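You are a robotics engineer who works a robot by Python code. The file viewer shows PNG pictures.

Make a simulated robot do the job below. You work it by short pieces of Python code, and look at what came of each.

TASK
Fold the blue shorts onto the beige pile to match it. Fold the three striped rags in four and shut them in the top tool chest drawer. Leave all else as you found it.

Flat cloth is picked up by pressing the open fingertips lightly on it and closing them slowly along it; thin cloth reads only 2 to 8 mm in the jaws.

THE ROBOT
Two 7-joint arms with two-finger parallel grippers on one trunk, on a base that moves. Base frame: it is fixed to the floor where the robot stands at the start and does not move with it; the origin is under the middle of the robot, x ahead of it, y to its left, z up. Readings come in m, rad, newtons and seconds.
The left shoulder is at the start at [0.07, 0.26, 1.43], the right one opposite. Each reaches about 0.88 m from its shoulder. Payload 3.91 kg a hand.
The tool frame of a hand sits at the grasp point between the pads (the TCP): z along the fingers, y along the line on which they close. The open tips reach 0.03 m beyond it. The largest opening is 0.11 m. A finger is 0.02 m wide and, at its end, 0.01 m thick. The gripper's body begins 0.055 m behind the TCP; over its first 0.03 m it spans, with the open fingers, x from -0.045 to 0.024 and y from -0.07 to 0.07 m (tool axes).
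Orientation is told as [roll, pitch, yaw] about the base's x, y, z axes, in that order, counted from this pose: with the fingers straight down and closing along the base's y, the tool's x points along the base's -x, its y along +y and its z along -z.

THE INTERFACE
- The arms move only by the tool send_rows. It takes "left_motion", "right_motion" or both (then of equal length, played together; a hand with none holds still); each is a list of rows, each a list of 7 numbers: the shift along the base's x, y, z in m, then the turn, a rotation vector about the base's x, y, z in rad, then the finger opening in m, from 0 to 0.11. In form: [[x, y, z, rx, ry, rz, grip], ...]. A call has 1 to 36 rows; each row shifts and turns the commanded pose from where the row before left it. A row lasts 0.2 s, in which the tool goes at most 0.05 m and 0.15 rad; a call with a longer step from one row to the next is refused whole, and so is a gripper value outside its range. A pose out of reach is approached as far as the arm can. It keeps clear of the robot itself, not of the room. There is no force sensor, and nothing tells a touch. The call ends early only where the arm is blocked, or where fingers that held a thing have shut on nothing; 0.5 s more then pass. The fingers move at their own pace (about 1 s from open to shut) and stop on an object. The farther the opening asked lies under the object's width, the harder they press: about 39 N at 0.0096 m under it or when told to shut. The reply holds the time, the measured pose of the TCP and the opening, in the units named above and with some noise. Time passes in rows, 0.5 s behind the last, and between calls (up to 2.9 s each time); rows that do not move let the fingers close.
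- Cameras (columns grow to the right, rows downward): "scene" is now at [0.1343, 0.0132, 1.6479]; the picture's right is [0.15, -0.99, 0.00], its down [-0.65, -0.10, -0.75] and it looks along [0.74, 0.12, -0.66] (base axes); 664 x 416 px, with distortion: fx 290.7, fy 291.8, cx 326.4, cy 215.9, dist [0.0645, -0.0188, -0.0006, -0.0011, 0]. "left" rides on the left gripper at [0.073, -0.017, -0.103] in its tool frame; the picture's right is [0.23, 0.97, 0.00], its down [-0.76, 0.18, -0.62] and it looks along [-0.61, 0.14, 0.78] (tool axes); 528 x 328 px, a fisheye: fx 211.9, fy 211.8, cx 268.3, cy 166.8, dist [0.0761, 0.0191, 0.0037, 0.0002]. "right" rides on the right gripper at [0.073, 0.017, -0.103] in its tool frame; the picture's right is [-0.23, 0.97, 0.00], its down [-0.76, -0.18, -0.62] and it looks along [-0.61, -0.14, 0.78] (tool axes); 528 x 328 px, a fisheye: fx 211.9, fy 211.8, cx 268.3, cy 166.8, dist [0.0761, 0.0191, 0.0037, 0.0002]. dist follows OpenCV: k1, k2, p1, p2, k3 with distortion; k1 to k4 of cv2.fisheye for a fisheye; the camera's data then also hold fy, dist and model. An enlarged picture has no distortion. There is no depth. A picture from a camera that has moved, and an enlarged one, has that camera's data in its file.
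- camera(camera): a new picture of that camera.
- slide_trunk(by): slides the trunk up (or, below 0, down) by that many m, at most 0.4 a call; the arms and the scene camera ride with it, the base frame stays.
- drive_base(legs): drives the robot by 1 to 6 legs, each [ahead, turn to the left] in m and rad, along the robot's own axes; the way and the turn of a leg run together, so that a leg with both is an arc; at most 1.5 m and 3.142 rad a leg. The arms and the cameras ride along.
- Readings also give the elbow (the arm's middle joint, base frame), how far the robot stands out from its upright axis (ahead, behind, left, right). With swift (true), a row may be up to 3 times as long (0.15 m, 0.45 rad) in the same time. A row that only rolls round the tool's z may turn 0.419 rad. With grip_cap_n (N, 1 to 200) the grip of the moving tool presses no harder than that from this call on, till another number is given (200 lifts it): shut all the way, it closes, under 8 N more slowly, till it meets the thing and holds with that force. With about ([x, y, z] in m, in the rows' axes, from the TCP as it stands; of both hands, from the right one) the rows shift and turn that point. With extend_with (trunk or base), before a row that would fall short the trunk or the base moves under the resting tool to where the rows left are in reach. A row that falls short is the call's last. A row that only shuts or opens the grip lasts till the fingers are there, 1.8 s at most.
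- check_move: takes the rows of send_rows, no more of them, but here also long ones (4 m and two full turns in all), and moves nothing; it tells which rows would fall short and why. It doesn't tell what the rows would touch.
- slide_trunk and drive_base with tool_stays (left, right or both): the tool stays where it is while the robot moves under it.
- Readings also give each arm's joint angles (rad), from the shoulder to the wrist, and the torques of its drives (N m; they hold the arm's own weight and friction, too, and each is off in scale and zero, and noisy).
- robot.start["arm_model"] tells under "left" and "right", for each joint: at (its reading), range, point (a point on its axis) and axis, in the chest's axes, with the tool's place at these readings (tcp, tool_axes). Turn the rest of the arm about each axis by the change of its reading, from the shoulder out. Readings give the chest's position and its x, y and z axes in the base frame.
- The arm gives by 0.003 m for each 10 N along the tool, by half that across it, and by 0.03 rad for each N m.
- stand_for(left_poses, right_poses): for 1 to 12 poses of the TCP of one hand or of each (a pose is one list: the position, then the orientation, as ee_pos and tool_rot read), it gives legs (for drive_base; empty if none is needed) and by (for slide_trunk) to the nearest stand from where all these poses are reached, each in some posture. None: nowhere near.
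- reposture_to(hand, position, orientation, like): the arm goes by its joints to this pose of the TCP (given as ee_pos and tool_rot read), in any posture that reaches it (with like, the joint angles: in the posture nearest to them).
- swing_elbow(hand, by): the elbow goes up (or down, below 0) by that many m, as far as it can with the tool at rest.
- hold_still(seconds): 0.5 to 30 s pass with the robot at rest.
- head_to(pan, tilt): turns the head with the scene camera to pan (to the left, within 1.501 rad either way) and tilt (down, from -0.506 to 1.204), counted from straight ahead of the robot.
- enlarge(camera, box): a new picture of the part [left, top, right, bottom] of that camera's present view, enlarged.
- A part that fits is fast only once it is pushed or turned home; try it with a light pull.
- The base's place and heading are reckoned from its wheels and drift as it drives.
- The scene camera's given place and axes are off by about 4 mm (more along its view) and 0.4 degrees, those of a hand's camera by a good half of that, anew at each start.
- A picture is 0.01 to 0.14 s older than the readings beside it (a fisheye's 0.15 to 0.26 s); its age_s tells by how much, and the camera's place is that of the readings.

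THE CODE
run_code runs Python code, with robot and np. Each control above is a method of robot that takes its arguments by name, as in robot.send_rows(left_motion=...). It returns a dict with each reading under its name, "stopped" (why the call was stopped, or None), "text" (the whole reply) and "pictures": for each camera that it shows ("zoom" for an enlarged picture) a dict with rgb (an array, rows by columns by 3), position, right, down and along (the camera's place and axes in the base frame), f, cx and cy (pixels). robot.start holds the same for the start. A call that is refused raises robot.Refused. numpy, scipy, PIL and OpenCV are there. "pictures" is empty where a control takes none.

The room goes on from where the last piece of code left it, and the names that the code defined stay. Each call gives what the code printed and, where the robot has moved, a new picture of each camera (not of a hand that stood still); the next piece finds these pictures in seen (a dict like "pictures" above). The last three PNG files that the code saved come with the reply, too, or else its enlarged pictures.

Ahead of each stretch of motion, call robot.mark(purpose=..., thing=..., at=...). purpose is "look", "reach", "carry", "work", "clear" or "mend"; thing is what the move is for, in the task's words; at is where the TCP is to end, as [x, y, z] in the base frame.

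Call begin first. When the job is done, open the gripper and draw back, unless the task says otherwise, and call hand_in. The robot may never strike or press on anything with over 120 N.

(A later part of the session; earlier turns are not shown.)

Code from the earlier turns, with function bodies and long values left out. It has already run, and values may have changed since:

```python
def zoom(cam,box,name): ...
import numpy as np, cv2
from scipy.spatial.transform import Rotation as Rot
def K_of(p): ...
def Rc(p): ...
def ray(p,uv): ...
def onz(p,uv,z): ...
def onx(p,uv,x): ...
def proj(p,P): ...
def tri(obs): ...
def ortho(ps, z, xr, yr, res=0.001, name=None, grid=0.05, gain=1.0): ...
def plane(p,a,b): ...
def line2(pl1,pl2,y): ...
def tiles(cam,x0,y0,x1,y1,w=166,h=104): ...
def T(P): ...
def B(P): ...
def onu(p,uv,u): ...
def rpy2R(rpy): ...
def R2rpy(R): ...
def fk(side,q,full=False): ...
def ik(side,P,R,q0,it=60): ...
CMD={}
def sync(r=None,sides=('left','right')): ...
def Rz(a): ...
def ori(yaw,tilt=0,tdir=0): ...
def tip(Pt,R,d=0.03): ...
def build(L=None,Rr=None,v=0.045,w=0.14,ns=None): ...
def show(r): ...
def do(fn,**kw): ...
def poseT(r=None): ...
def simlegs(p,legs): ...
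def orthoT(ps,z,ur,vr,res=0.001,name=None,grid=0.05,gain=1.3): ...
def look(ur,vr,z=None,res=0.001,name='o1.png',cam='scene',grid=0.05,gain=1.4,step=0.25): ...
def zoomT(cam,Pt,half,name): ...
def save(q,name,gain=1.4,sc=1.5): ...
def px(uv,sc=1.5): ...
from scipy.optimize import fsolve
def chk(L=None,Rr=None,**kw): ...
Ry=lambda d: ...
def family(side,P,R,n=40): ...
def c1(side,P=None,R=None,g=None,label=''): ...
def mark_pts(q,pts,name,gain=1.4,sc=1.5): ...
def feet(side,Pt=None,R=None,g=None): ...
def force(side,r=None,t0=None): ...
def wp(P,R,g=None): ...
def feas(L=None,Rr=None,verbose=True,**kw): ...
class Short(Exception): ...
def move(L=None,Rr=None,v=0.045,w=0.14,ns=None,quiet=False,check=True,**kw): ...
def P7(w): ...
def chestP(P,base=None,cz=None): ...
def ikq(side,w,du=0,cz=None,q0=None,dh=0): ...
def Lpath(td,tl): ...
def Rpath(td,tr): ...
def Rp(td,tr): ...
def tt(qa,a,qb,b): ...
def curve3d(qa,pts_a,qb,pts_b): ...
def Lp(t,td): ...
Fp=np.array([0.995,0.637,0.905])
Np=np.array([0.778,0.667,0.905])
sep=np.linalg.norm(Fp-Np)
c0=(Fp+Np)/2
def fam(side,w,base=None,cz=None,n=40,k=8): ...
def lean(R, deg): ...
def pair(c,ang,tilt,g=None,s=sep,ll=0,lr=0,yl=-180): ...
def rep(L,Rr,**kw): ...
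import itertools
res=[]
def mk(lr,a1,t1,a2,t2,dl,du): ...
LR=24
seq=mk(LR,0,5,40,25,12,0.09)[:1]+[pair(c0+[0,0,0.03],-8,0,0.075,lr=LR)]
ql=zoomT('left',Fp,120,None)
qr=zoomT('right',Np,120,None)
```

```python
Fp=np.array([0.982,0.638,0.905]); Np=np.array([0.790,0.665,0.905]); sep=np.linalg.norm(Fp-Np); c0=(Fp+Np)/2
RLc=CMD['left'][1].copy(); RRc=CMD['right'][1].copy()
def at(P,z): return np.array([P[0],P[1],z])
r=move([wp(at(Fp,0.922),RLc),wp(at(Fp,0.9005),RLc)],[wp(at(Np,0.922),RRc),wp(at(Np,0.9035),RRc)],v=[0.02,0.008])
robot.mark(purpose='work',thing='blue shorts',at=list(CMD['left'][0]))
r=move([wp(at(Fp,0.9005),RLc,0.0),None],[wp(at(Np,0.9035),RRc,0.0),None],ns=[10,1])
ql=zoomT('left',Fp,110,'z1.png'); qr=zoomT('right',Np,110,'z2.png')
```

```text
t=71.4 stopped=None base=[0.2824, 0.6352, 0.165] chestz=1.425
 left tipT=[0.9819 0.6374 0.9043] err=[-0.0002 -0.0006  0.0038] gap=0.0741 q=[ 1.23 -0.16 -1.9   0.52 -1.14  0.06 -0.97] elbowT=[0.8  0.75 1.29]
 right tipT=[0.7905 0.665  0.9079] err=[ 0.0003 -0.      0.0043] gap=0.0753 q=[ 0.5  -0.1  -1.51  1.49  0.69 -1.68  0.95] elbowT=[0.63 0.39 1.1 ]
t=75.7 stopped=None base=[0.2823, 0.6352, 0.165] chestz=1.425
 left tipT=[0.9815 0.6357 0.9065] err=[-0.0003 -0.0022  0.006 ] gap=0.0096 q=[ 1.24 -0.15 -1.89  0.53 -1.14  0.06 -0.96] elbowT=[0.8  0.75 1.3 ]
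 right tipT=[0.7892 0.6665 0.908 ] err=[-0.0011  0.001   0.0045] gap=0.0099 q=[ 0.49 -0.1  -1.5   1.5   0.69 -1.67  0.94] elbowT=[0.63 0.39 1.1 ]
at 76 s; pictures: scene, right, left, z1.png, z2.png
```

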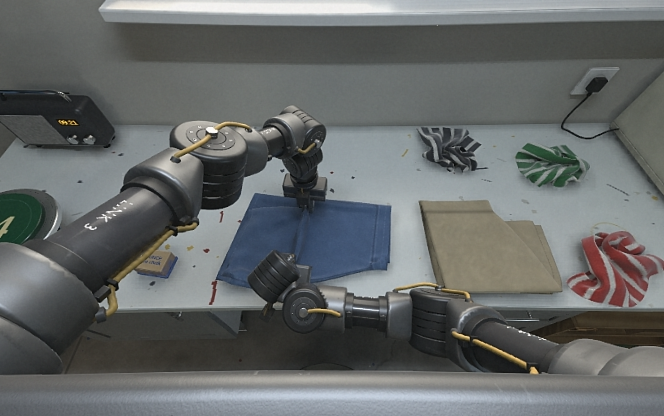

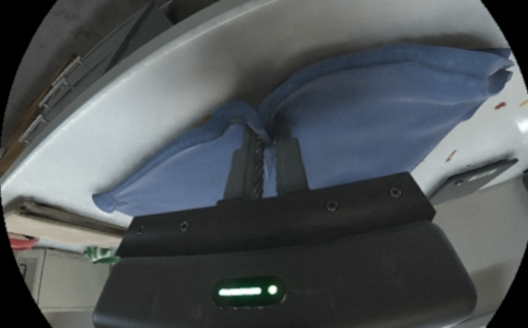

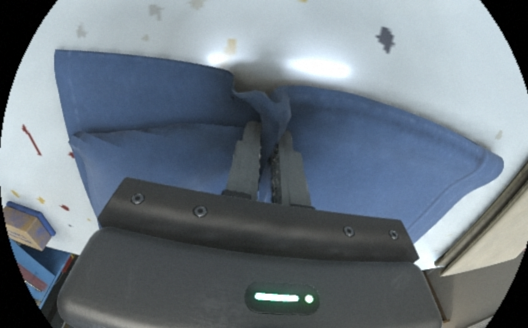

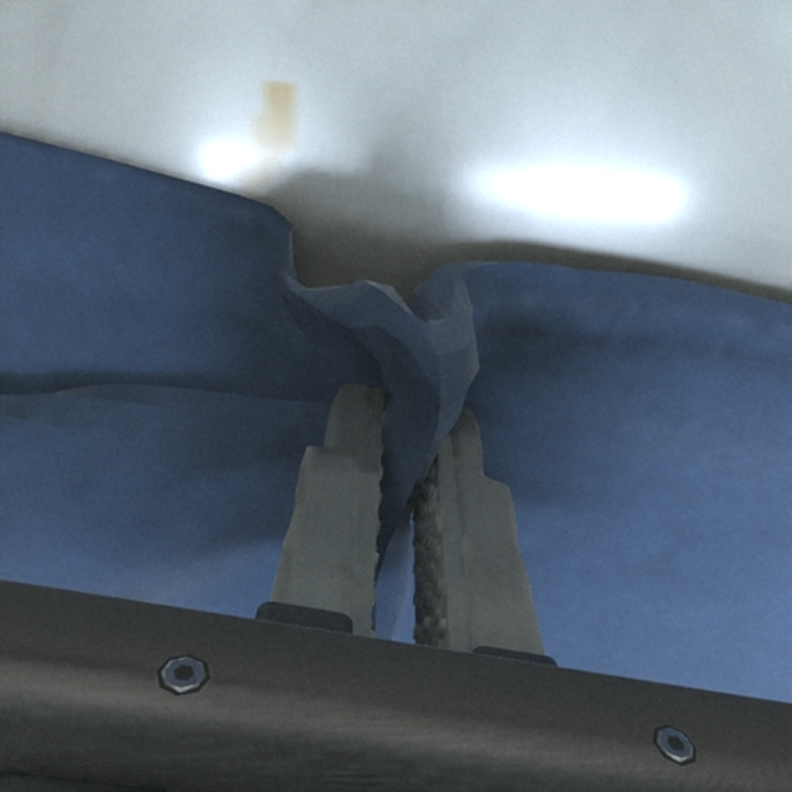

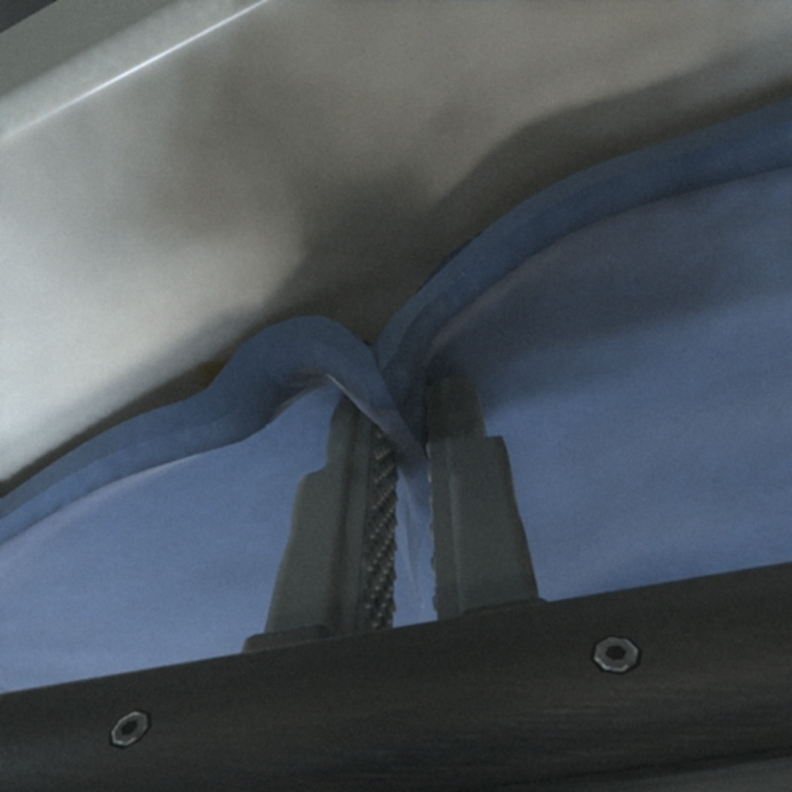

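```python
seq=[pair(c0+[0.01,0,0.07],0,5,0.0,s=sep,lr=LR+6)]
robot.mark(purpose='carry',thing='blue shorts',at=list(seq[0][0][0]))
r=move([s[0] for s in seq],[s[1] for s in seq],v=0.025)
qr=zoomT('right',[0.8,0.665,0.95],130,'z2.png'); ql=zoomT('left',[0.99,0.64,0.95],130,'z1.png')
```

```text
t=77.0 stopped=None base=[0.2823, 0.6352, 0.165] chestz=1.425
 left tipT=[0.993  0.651  0.9752] err=[ 0.0001 -0.0005  0.0002] gap=0.0077 q=[ 1.34  0.04 -1.7   0.86 -1.25 -0.02 -0.76] elbowT=[0.82 0.82 1.33]
 right tipT=[0.7998 0.6512 0.9748] err=[ 0.0009 -0.0003 -0.0002] gap=0.0068 q=[ 0.71 -0.06 -1.69  1.7   0.71 -1.88  0.95] elbowT=[0.69 0.37 1.14]
at 78 s; pictures: scene, right, left, z2.png, z1.png
```

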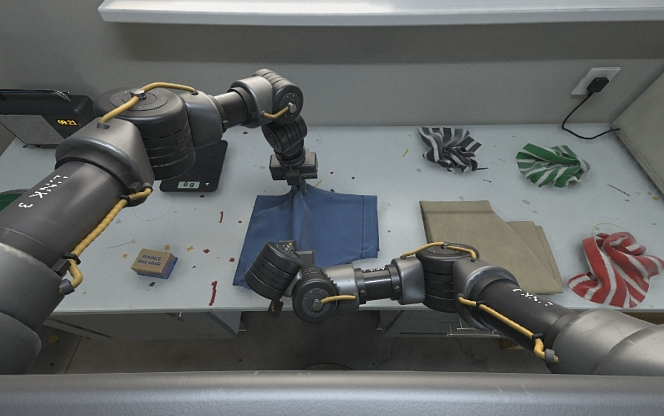

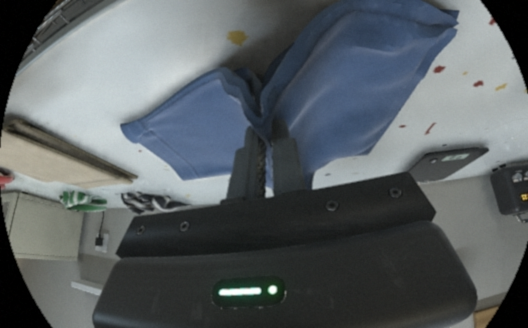

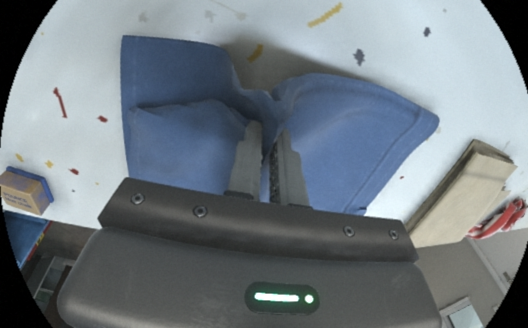

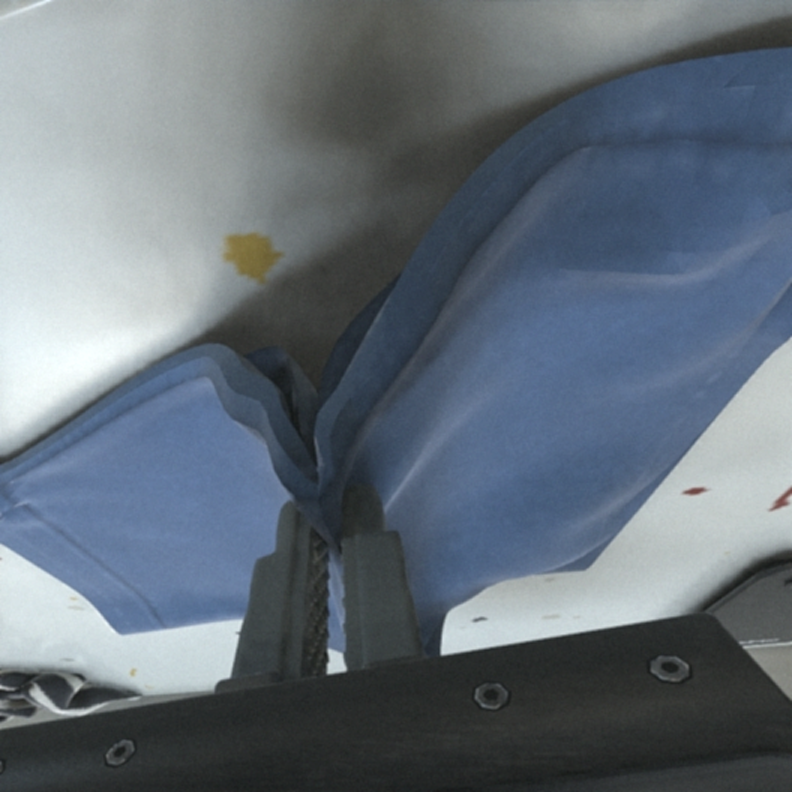

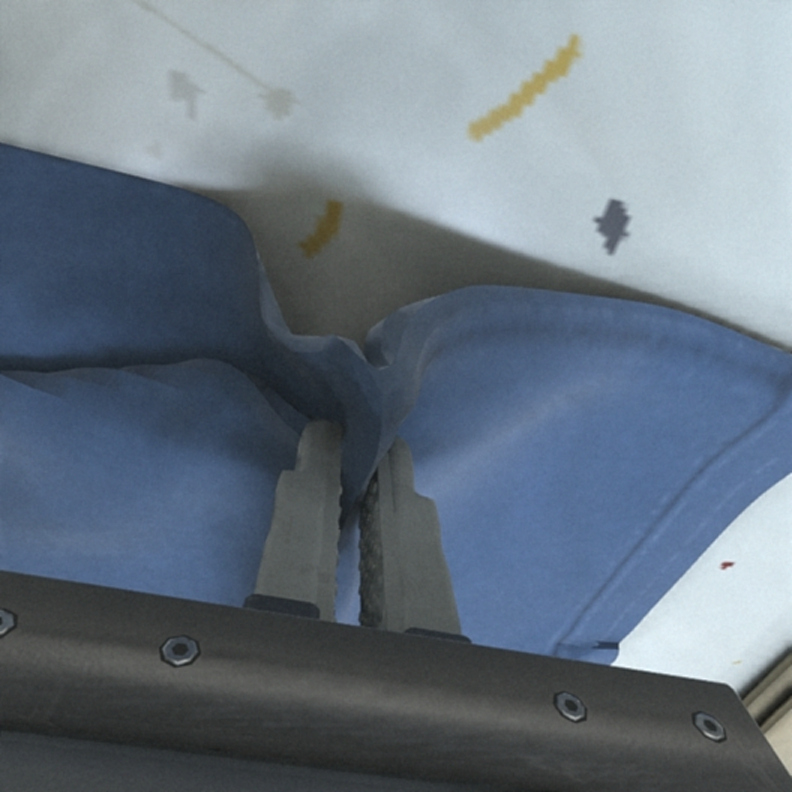

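```python
qr=zoomT('right',[0.785,0.655,0.955],45,None); save(qr,'z2.png',gain=2.0)
ql=zoomT('left',[1.01,0.65,0.955],55,None); save(ql,'z1.png',gain=1.8)
```

```text
at 78 s; pictures: z2.png, z1.png
```

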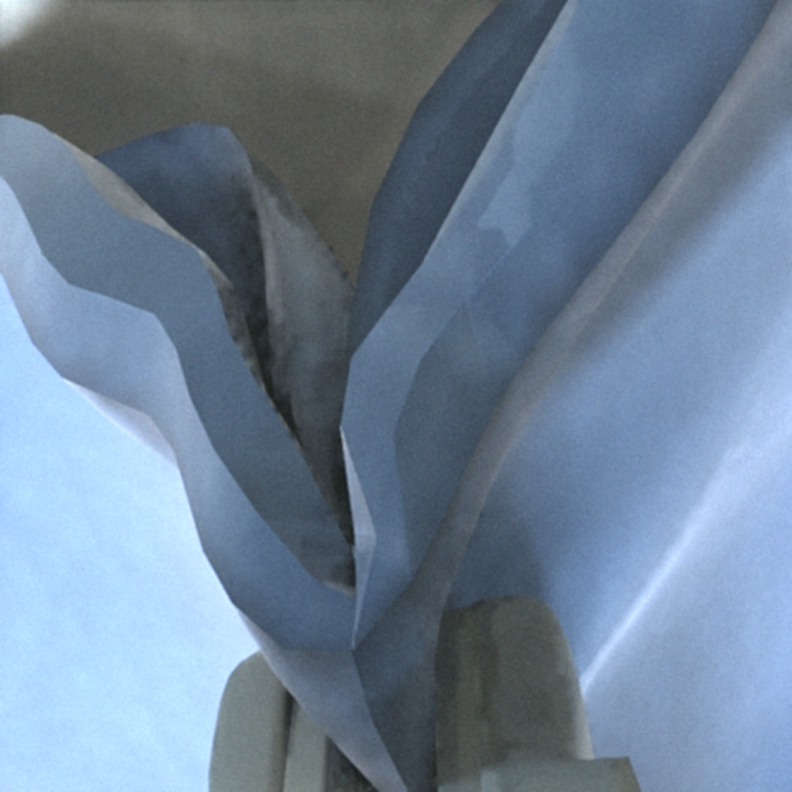

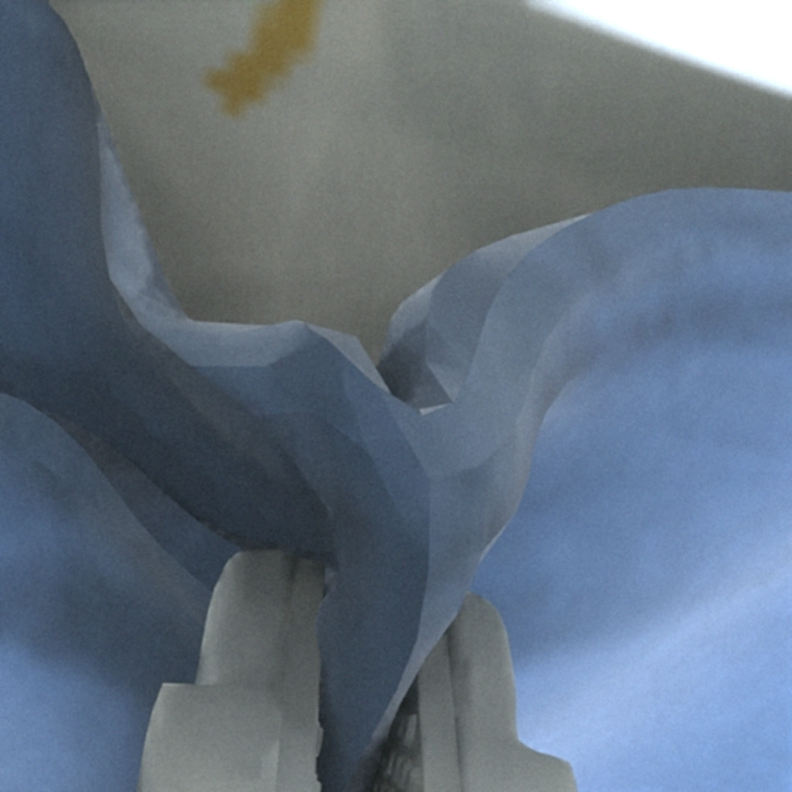

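```python
def mk2(a2,t2,dl,du): return [pair(c0+[du,-0.015,0.18],a2,t2,s=sep,lr=LR+dl),pair([0.91+du,0.60,1.18],62,44,s=sep,lr=LR+dl/2),pair([0.92+du,0.58,1.215],90,50,s=sep,lr=LR-4)]
ok=[o for o in itertools.product((30,40),(25,38),(12,22),(0.09,0.06)) if feas([s[0] for s in mk2(*o)],[s[1] for s in mk2(*o)],verbose=0,v=0.03,w=0.1)]
print(ok)
seq=mk2(*ok[0])
robot.mark(purpose='carry',thing='blue shorts',at=list(seq[-1][0][0]))
r=move([s[0] for s in seq],[s[1] for s in seq],v=0.03,w=0.1)
q=zoomT('scene',[1.0,0.58,1.1],120,'z1.png')
qr=zoomT('right',[1.0,0.55,1.1],130,'z2.png'); ql=zoomT('left',[1.0,0.62,1.1],130,'z3.png')
```

```text
[(30, 25, 12, 0.09), (30, 25, 22, 0.09), (30, 25, 22, 0.06), (30, 38, 12, 0.09), (30, 38, 22, 0.09), (30, 38, 22, 0.06), (40, 25, 12, 0.09), (40, 25, 12, 0.06), (40, 25, 22, 0.09), (40, 25, 22, 0.06), (40, 38, 12, 0.09), (40, 38, 12, 0.06), (40, 38, 22, 0.09), (40, 38, 22, 0.06)]
t=81.9 stopped=None base=[0.2823, 0.6352, 0.165] chestz=1.425
 left tipT=[1.0101 0.6748 1.2151] err=[ 0.0003 -0.0022  0.    ] gap=0.0074 q=[ 1.75  0.22 -1.81  1.93 -1.46 -0.77  1.74] elbowT=[0.82 0.89 1.49]
 right tipT=[1.0103 0.4822 1.2146] err=[ 0.0005 -0.0009 -0.0003] gap=0.0065 q=[ 0.52 -0.2  -0.27  2.02  0.68 -1.69 -2.06] elbowT=[0.66 0.4  1.12]
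at 84 s; pictures: scene, right, left, z1.png, z2.png, z3.png
```

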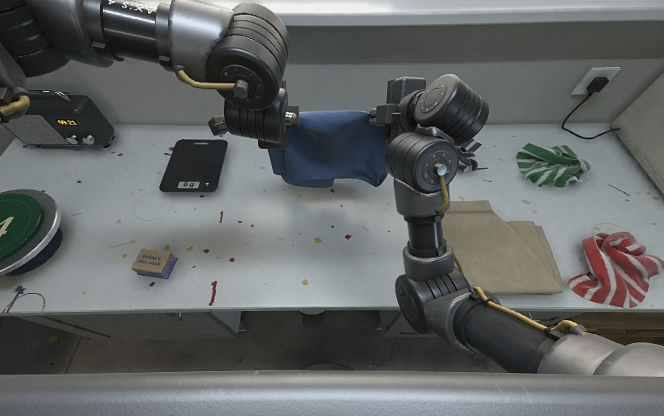

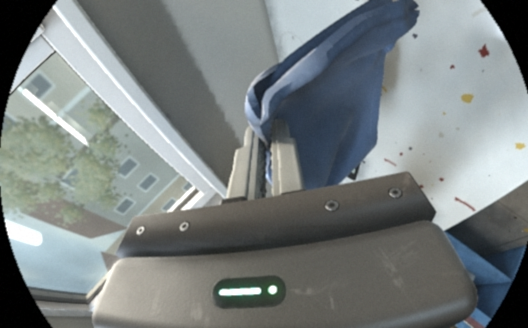

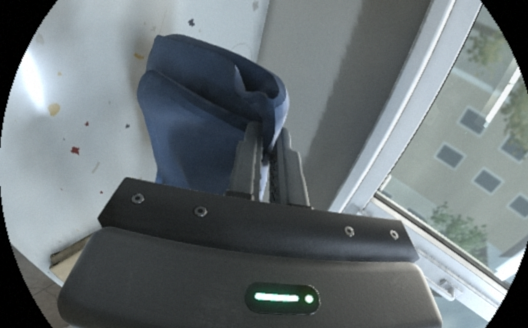

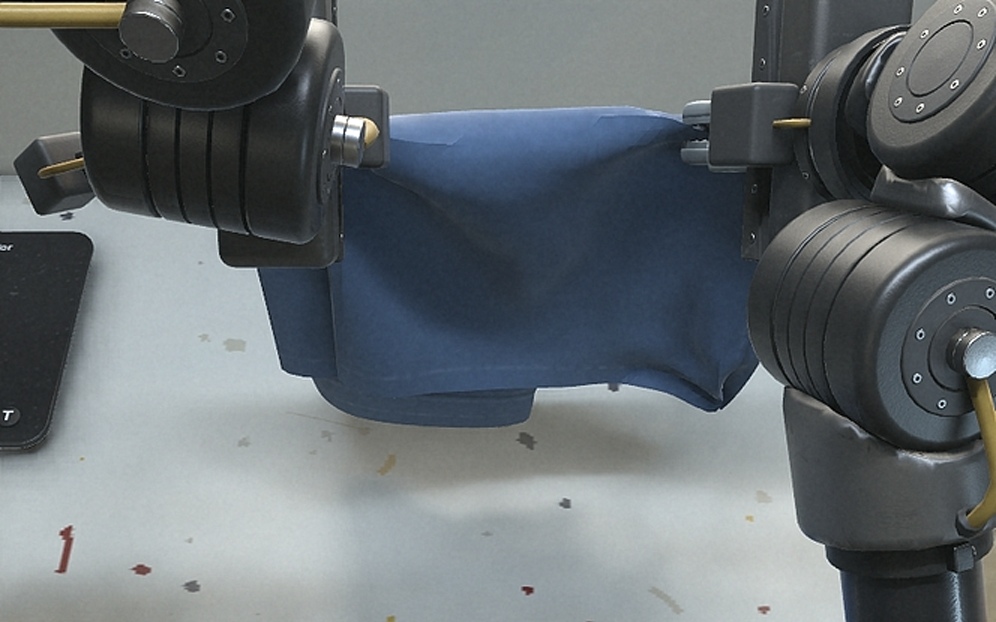

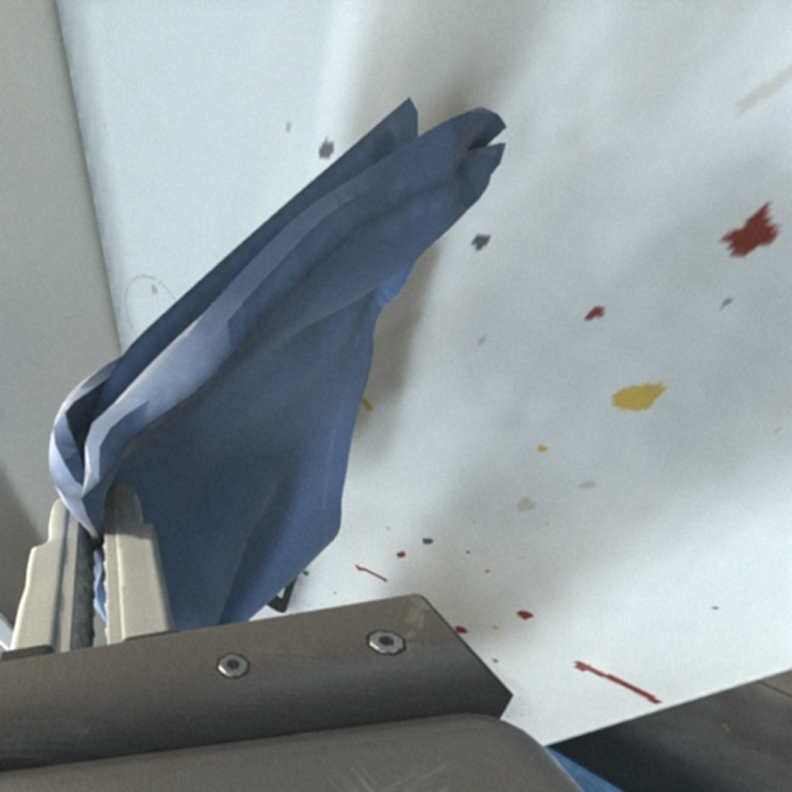

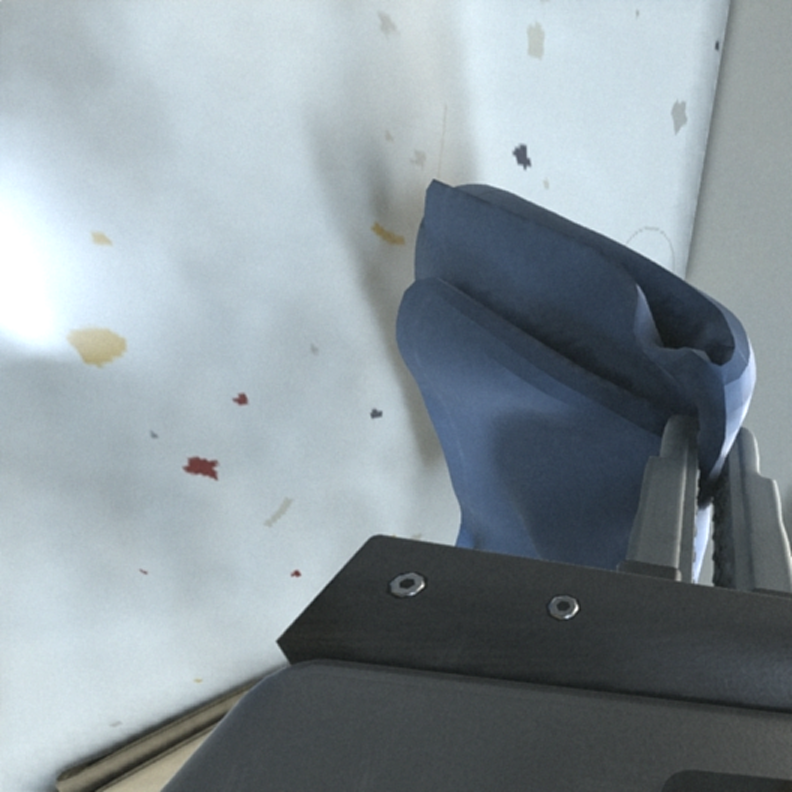

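```python
seq=[pair([0.99,0.58,1.25],90,58,s=sep+0.004,lr=LR-6)]
print(feas([s[0] for s in seq],[s[1] for s in seq],verbose=2))
p0=poseT(); print(p0)
f=lambda x: simlegs(p0,[[0.0,x[0]],[x[1],0],[0.10,x[2]]])-[0.35,0.175,0]
x=fsolve(f,[-1.7,0.35,1.7]); print(x)
legsB=[[0.0,float(x[0])],[float(x[1]),0.0],[0.10,float(x[2])]]
robot.mark(purpose='carry',thing='blue shorts',at=list(B([0.96,0.27,1.26])))
r=move([s[0] for s in seq],[s[1] for s in seq],v=0.03)
do('drive_base',legs=legsB); print(poseT())
ps,raw=look((0.66,1.40),(-0.4,0.6),z=0.900,res=0.001,name='o1.png')
```

```text
2 rows; every row is in reach
True
[ 0.384   0.5794 -0.002 ]
[-1.8223  0.347   1.8243]
t=84.9 stopped=None base=[0.2823, 0.6352, 0.165] chestz=1.424
 left tipT=[0.9903 0.6759 1.2503] err=[ 0.0007 -0.0029  0.0002] gap=0.0074 q=[ 1.96  0.1  -2.05  2.09 -1.46 -0.8   2.11] elbowT=[0.81 0.85 1.56]
 right tipT=[0.99   0.4802 1.2504] err=[ 0.0003 -0.0009  0.0005] gap=0.0065 q=[ 0.52 -0.06 -0.44  2.17  0.64 -1.65 -1.86] elbowT=[0.66 0.35 1.11]
t=96.5 stopped=None base=[0.3154, 0.2278, 0.201] chestz=1.424
 left tipT=[0.9528 0.2915 1.2499] err=[0. 0. 0.] gap=0.0074 q=[ 1.96  0.1  -2.05  2.09 -1.46 -0.8   2.1 ] elbowT=[0.77 0.46 1.55]
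 right tipT=[0.9593 0.095  1.2505] err=[0. 0. 0.] gap=0.0062 q=[ 0.51 -0.06 -0.44  2.17  0.64 -1.64 -1.86] elbowT=[ 0.64 -0.04  1.11]
[0.3489 0.1722 0.034 ]
at 99 s; pictures: scene, right, left, o1.png
```

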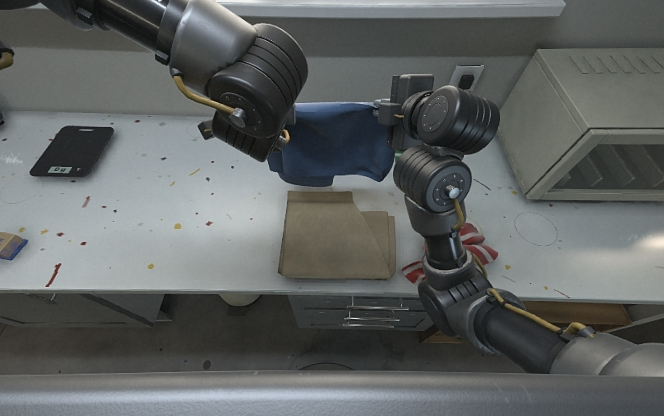

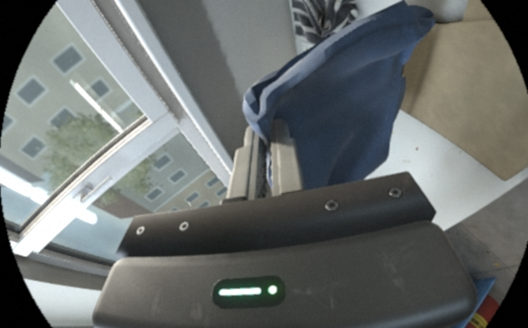

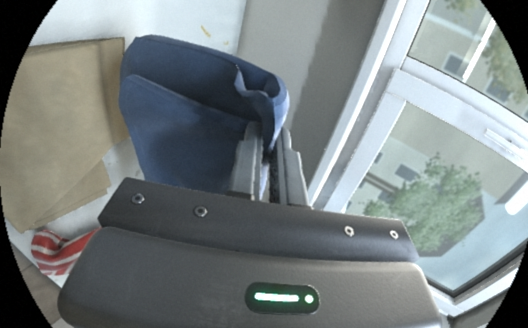

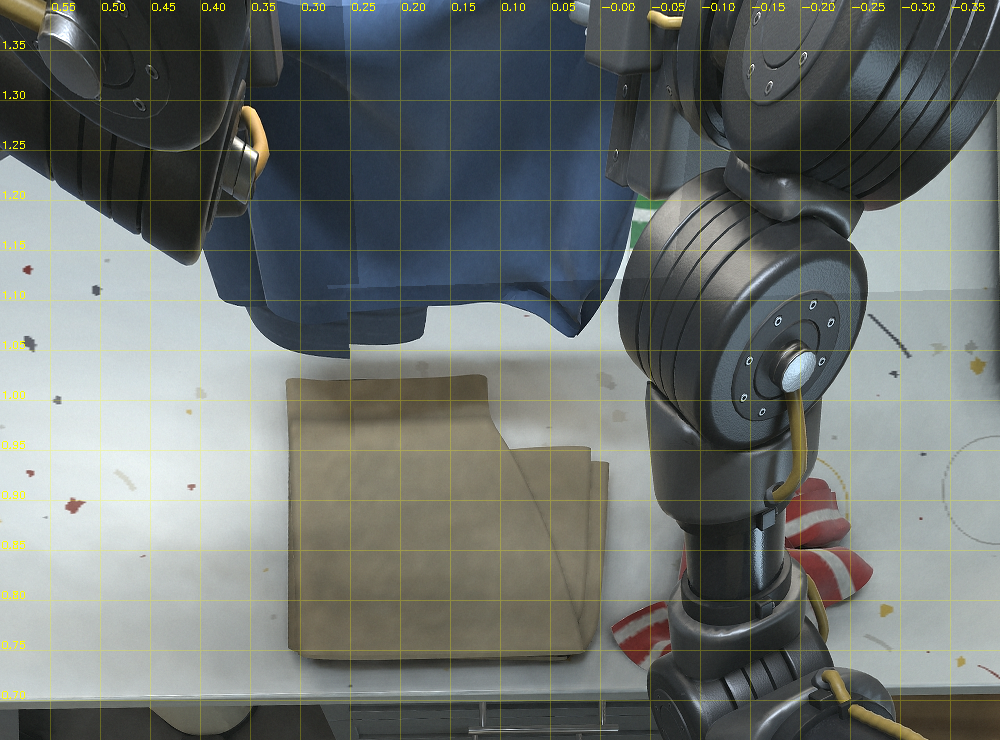

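```python
TH=0.180
ps,raw=look((0.68,1.08),(-0.1,0.4),z=0.927,res=0.0007,name='o1.png')
print(poseT())
def lay(tl,lr,ll,vc=0.15):
    P=[(1.0,1.195),(0.965,1.118),(0.87,1.05),(0.80,0.995),(0.765,0.958)]
    return [pair([u,vc,z],90,t,s=sep+0.004,lr=lr,ll=ll*min(1,(i+1)/3)) for i,((u,z),t) in enumerate(zip(P,tl))]
for tl in ((55,55,55,55,55),(50,45,45,45,45),(60,65,65,65,62)):
  for lr,ll in ((18,0),(18,15),(10,10),(25,25)):
    seq=lay(tl,lr,ll); print(tl,lr,ll,rep([s[0] for s in seq],[s[1] for s in seq],v=0.03)[:330].replace('another posture of the arm reaches the last pose; with extend_with the robot looks for a place from which the rows are in reach',''))
```

```text
[0.3511 0.1677 0.021 ]
(55, 55, 55, 55, 55) 18 0 left hand would fall short: row 10, 11, 12, 13, 14, 15 (row 10: joint 3, 5 at its end (1 is at the shoulder); short by 0.01 m and 0.0 rad; )
right hand would fall short: row 3, 4, 5, 6, 10, 11, 12, 13, 1
(55, 55, 55, 55, 55) 18 15 left hand would fall short: row 10 (row 10: joint 3 at its end (1 is at the shoulder); short by 0.006 m and 0.0 rad; )
right hand would fall short: row 3, 4, 5, 6, 10, 11, 12, 13, 14, 15 (row 3: the arm 
(55, 55, 55, 55, 55) 10 10 every row is in reach
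(55, 55, 55, 55, 55) 25 25 right hand would fall short: row 3, 4, 5, 6, 8, 9, 10, 11, 12, 13, 14, 15 (row 3: the arm would meet the robot's body; short by 0.017 m and 0.017 rad; )
(50, 45, 45, 45, 45) 18 0 left hand would fall short: row 13, 14, 15 (row 13: joint 2, 3, 5 at its end (1 is at the shoulder); short by 0.009 m and 0.0 rad; )
right hand would fall short: row 8, 9, 10, 11, 12, 13, 14, 15 (row 8: 
(50, 45, 45, 45, 45) 18 15 right hand would fall short: row 8, 9, 10, 11, 12, 13, 14, 15 (row 8: the arm would meet the robot's body; short by 0.027 m and 0.0 rad; )
(50, 45, 45, 45, 45) 10 10 left hand would fall short: row 14, 15 (row 14: joint 3, 5 at its end (1 is at the shoulder); short by 0.016 m and 0.0 rad; )
(50, 45, 45, 45, 45) 25 25 right hand would fall short: row 6, 7, 8, 9, 10, 11, 12, 13, 14, 15 (row 6: the arm would meet the robot's body; short by 0.026 m and 0.035 rad; )
(60, 65, 65, 65, 62) 18 0 left hand would fall short: row 8, 9, 10, 11, 12, 13, 14, 15 (row 8: joint 3, 5 at its end (1 is at the shoulder); short by 0.029 m and 0.0 rad; )
right hand would fall short: row 2, 3, 4, 5, 6, 10, 11, 
(60, 65, 65, 65, 62) 18 15 right hand would fall short: row 2, 3, 4, 5, 6, 10, 11, 12, 13, 15 (row 2: the arm would meet the robot's body; short by 0.008 m and 0.0 rad; )
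(60, 65, 65, 65, 62) 10 10 every row is in reach
(60, 65, 65, 65, 62) 25 25 right hand would fall short: row 2, 3, 4, 5, 6, 8, 9, 10, 11, 12, 13 (row 2: the arm would meet the robot's body; short by 0.009 m and 0.017 rad; )
at 99 s; pictures: scene, o1.png
```

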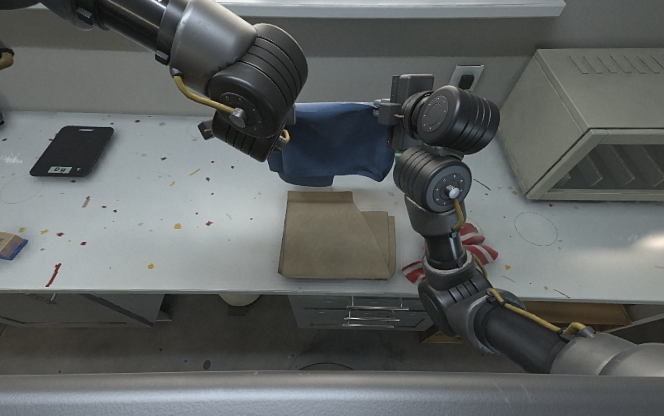

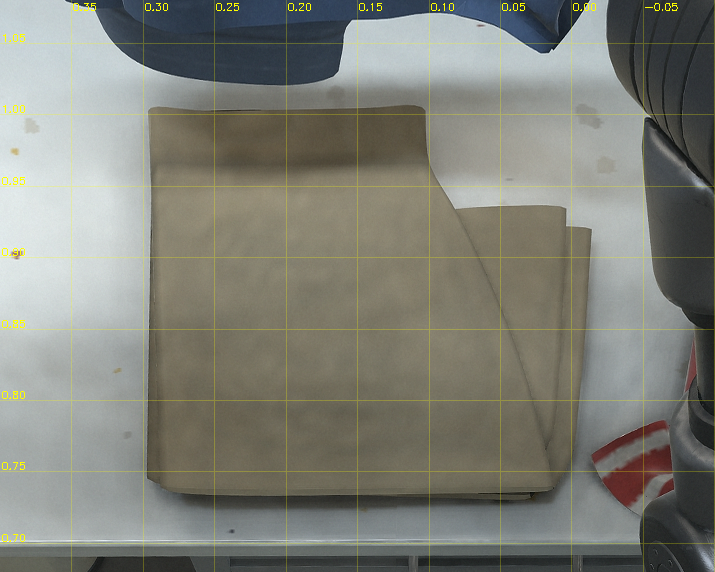

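```python
seq=lay((55,55,55,55,55),10,10,vc=0.150)
robot.mark(purpose='carry',thing='blue shorts',at=list(seq[-1][0][0]))
r=move([s[0] for s in seq[:4]],[s[1] for s in seq[:4]],v=0.03)
ps,raw=look((0.68,1.12),(-0.1,0.4),z=0.935,res=0.0007,name='o1.png')
```

```text
t=102.0 stopped=None base=[0.3154, 0.2278, 0.201] chestz=1.425
 left tipT=[0.7998 0.2492 0.9958] err=[-0.0004  0.0002  0.0007] gap=0.0074 q=[ 1.04  0.29 -1.92  2.09 -1.16 -1.66  1.47] elbowT=[0.73 0.52 1.23]
 right tipT=[0.7987 0.0533 0.9951] err=[-0.0018  0.0019 -0.    ] gap=0.0062 q=[-0.25  0.11 -0.59  2.17  0.58 -0.87 -1.73] elbowT=[ 0.36 -0.12  1.05]
at 103 s; pictures: scene, right, left, o1.png
```

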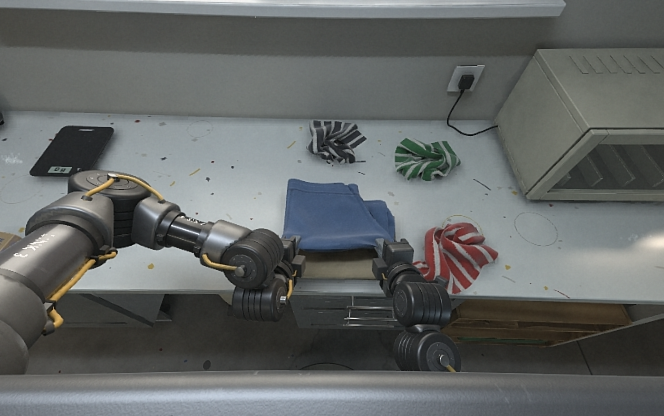

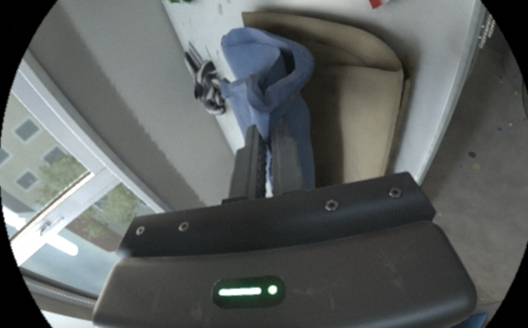

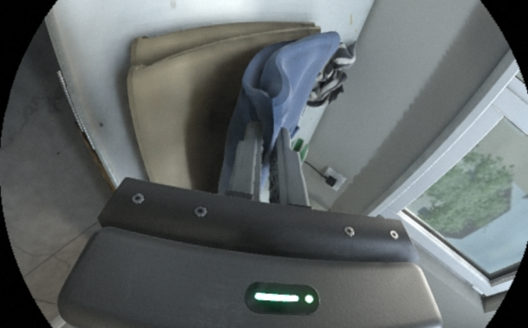

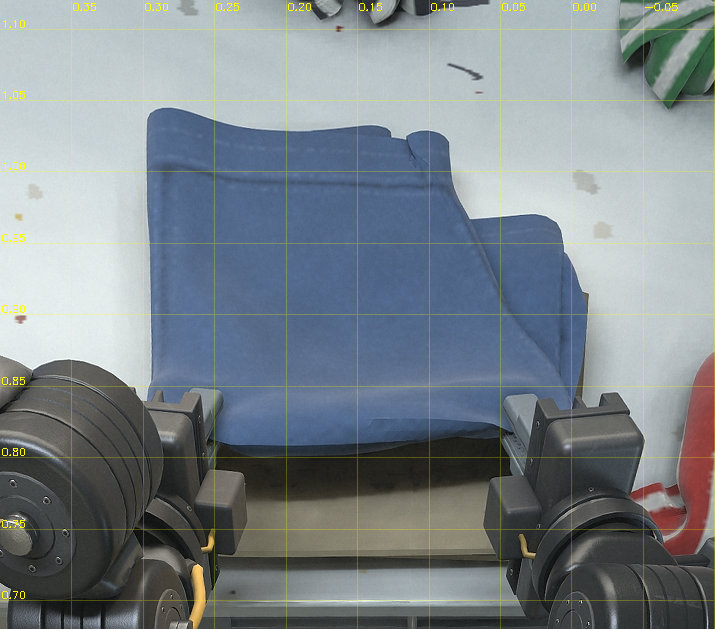

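```python
seq=[pair([0.765,0.150,0.965],90,56,s=sep+0.004,lr=10,ll=10),pair([0.758,0.150,0.957],90,57,s=sep+0.004,lr=10,ll=10)]
r=move([s[0] for s in seq],[s[1] for s in seq],v=0.02)
ps,raw=look((0.68,1.12),(-0.1,0.4),z=0.938,res=0.0007,name='o1.png')
```

```text
t=104.1 stopped=None base=[0.3155, 0.2278, 0.201] chestz=1.425
 left tipT=[0.7577 0.2478 0.9582] err=[-0.0001 -0.0011  0.0012] gap=0.0074 q=[ 0.96  0.23 -2.05  2.03 -1.17 -1.81  1.58] elbowT=[0.71 0.49 1.2 ]
 right tipT=[0.7566 0.0522 0.9577] err=[-0.0017  0.0007  0.0005] gap=0.0062 q=[-0.38  0.17 -0.63  2.12  0.55 -0.64 -1.64] elbowT=[ 0.31 -0.14  1.06]
at 104 s; pictures: scene, right, left, o1.png
```

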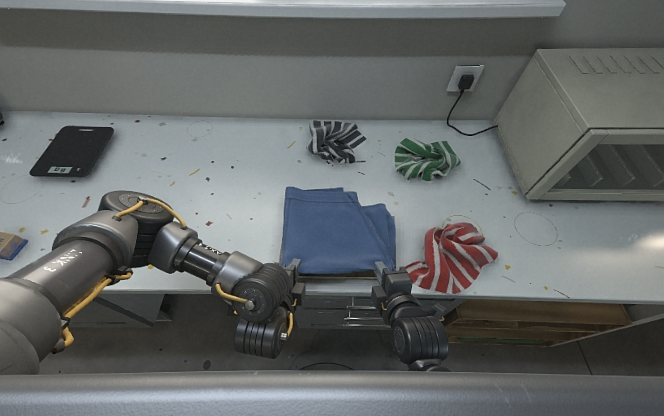

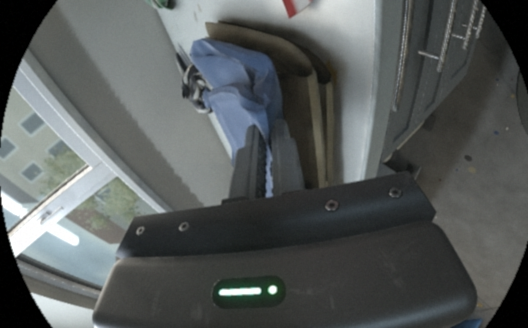

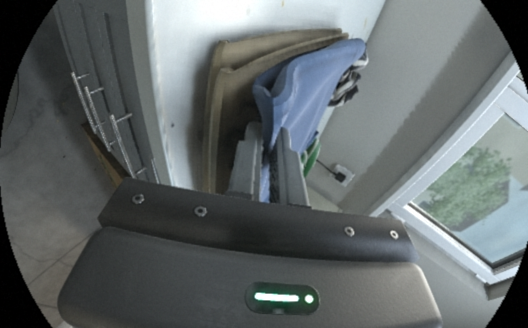

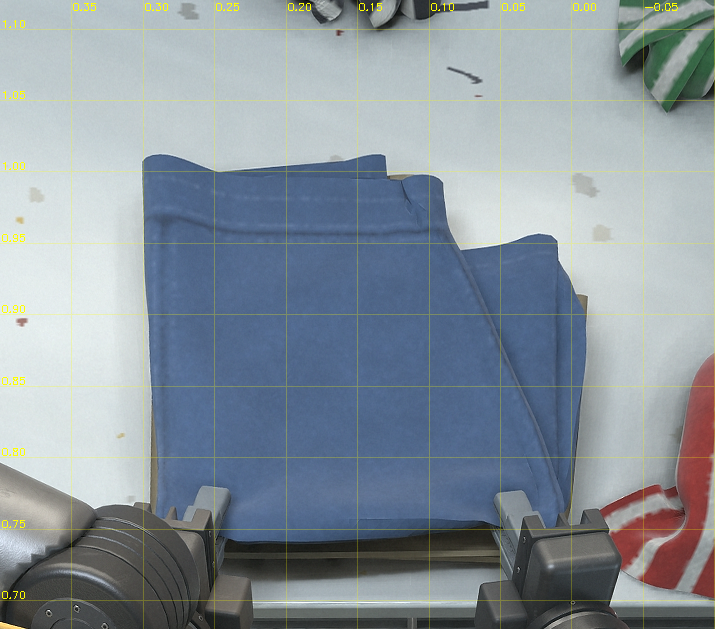

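```python
robot.mark(purpose='clear',thing='blue shorts',at=list(B([0.72,0.27,1.02])))
seq=[pair([0.757,0.150,0.954],90,57,0.028,s=sep+0.004,lr=10,ll=10),pair([0.722,0.150,0.975],90,55,0.04,s=sep+0.01,lr=10,ll=10),pair([0.73,0.14,1.03],90,45,0.06,s=0.34,lr=5,ll=10)]
r=move([s[0] for s in seq],[s[1] for s in seq],v=0.03,ns=[3,0,0])
ps,raw=look((0.68,1.38),(-0.35,0.4),z=0.92,res=0.0007,name='o1.png')
ql=zoomT('left',[0.85,0.2,0.93],130,'z1.png'); qr=zoomT('right',[0.85,0.05,0.93],130,'z2.png')
```

```text
9 rows; right hand would fall short: row 9 (row 9: the arm would meet the robot's body; short by 0.009 m and 0.017 rad; another posture of the arm reaches the last pose; with extend_with the robot looks for a place from which the rows are in reach)
Traceback (most recent call last):
  File "code54", line 4, in <module>
    r=move([s[0] for s in seq],[s[1] for s in seq],v=0.03,ns=[3,0,0])
  File "code23", line 11, in move
    if check and not feas(L,Rr,v=v,w=w,ns=ns): raise Short()
                                               ^^^^^^^^^^^^^
Short
at 104 s; pictures: scene
```

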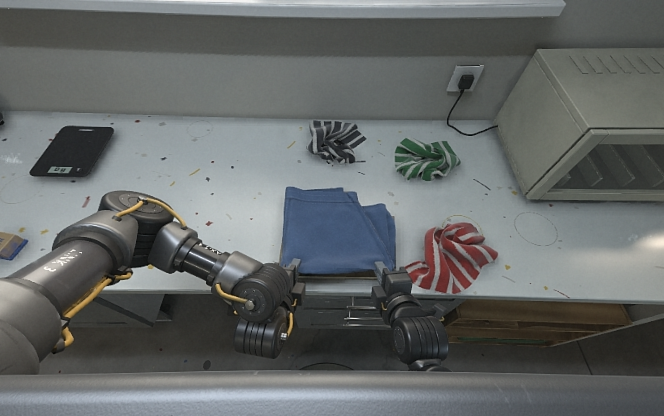

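```python
seq=[pair([0.757,0.150,0.954],90,57,0.028,s=sep+0.004,lr=10,ll=10),pair([0.722,0.150,0.975],90,55,0.04,s=sep+0.01,lr=10,ll=10),pair([0.725,0.15,1.01],90,52,0.06,s=0.26,lr=5,ll=10)]
r=move([s[0] for s in seq],[s[1] for s in seq],v=0.03,ns=[3,0,0])
ps,raw=look((0.68,1.38),(-0.35,0.4),z=0.92,res=0.0007,name='o1.png')
ql=zoomT('left',[0.85,0.2,0.93],130,'z1.png'); qr=zoomT('right',[0.85,0.05,0.93],130,'z2.png')
```

```text
t=106.9 stopped=None base=[0.3154, 0.2278, 0.201] chestz=1.425
 left tipT=[0.7235 0.282  1.0096] err=[-0.0018  0.0016 -0.0004] gap=0.0595 q=[ 0.85  0.47 -1.81  2.34 -0.95 -1.82  1.11] elbowT=[0.67 0.58 1.19]
 right tipT=[0.7245 0.0204 1.0103] err=[-0.0006  0.0003  0.0003] gap=0.0605 q=[-0.48 -0.03 -0.56  2.38  0.78 -0.85 -2.12] elbowT=[ 0.27 -0.07  1.08]
at 107 s; pictures: scene, right, left, o1.png, z1.png, z2.png
```

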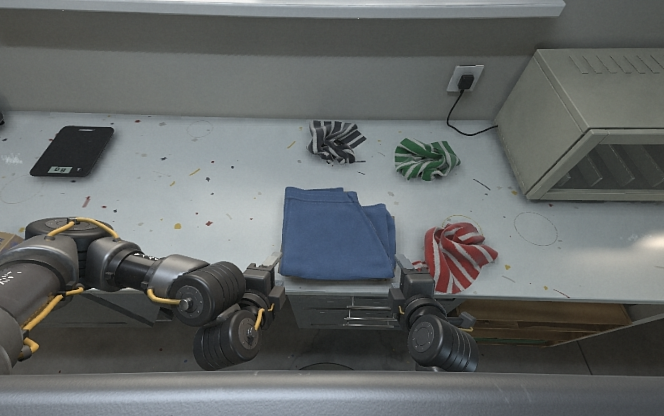

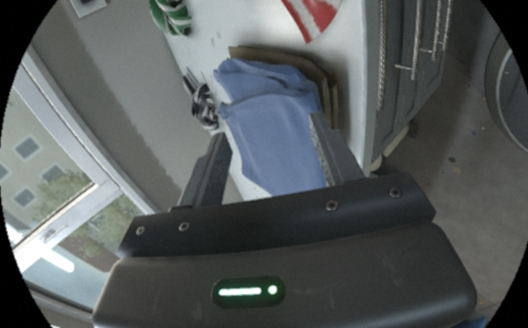

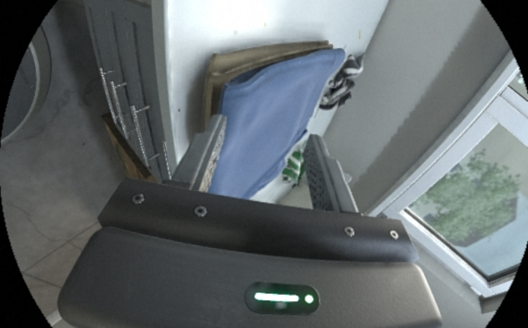

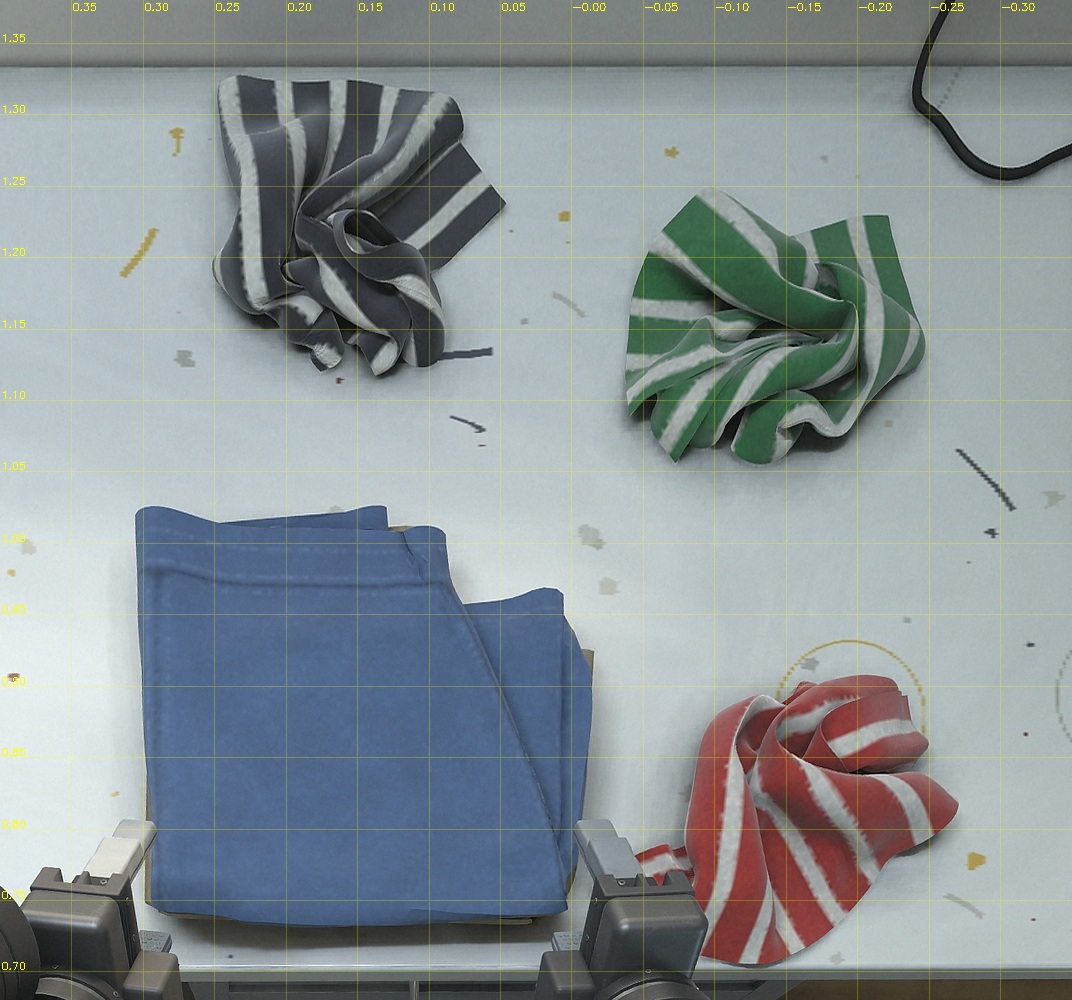

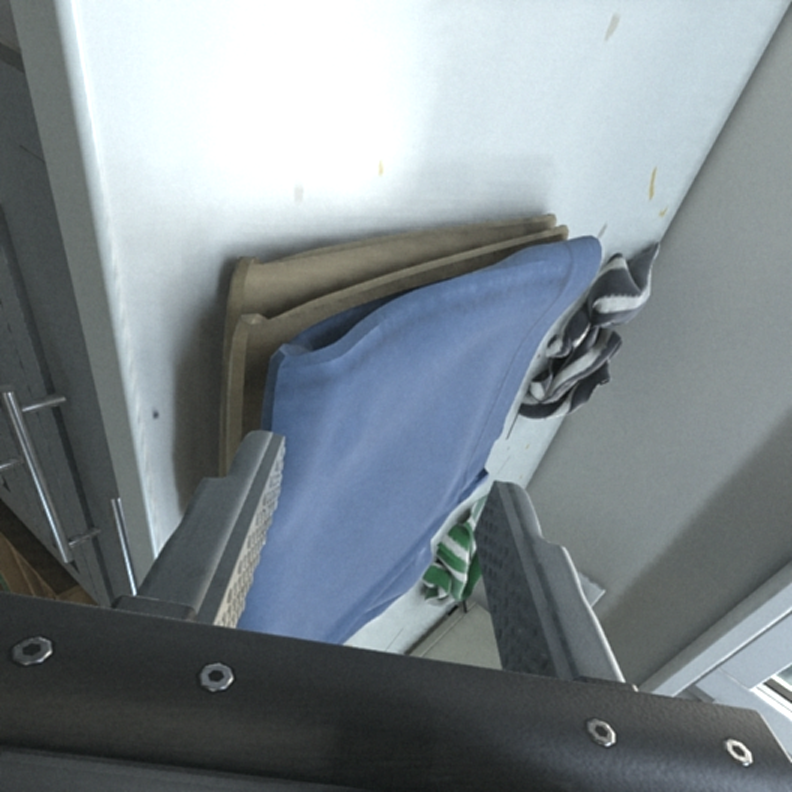

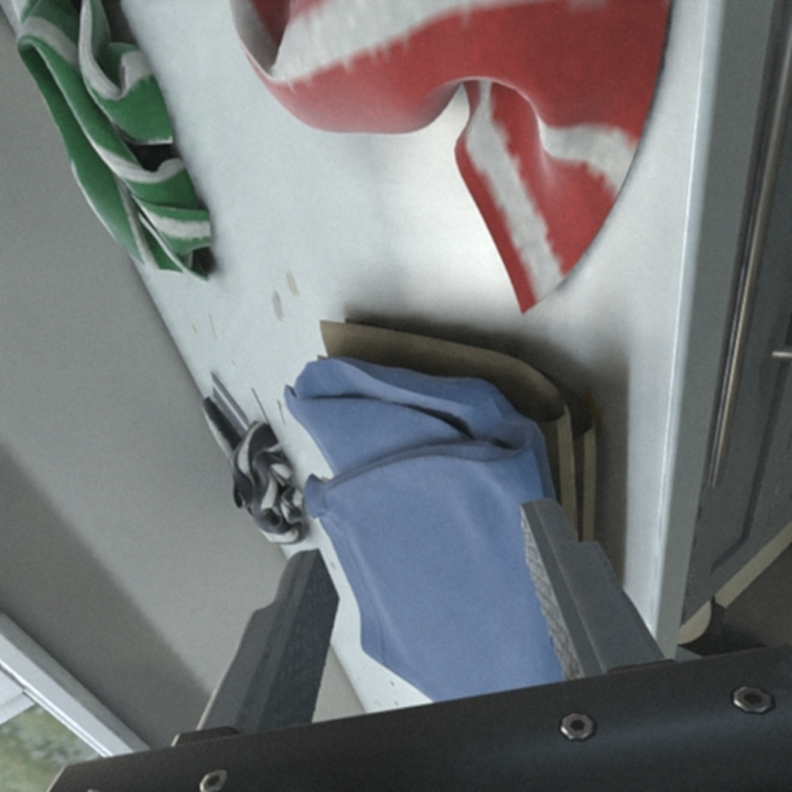

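```python
qg=zoomT('scene',[1.22,0.15,0.92],40,'z1.png'); 
qn=zoomT('scene',[1.15,-0.135,0.92],42,'z2.png')
qr=zoomT('scene',[0.80,-0.15,0.92],60,'z3.png')
for q,n in ((qg,'z1.png'),(qn,'z2.png'),(qr,'z3.png')): save(q,n,gain=1.8)
```

```text
at 107 s; pictures: z1.png, z2.png, z3.png
```

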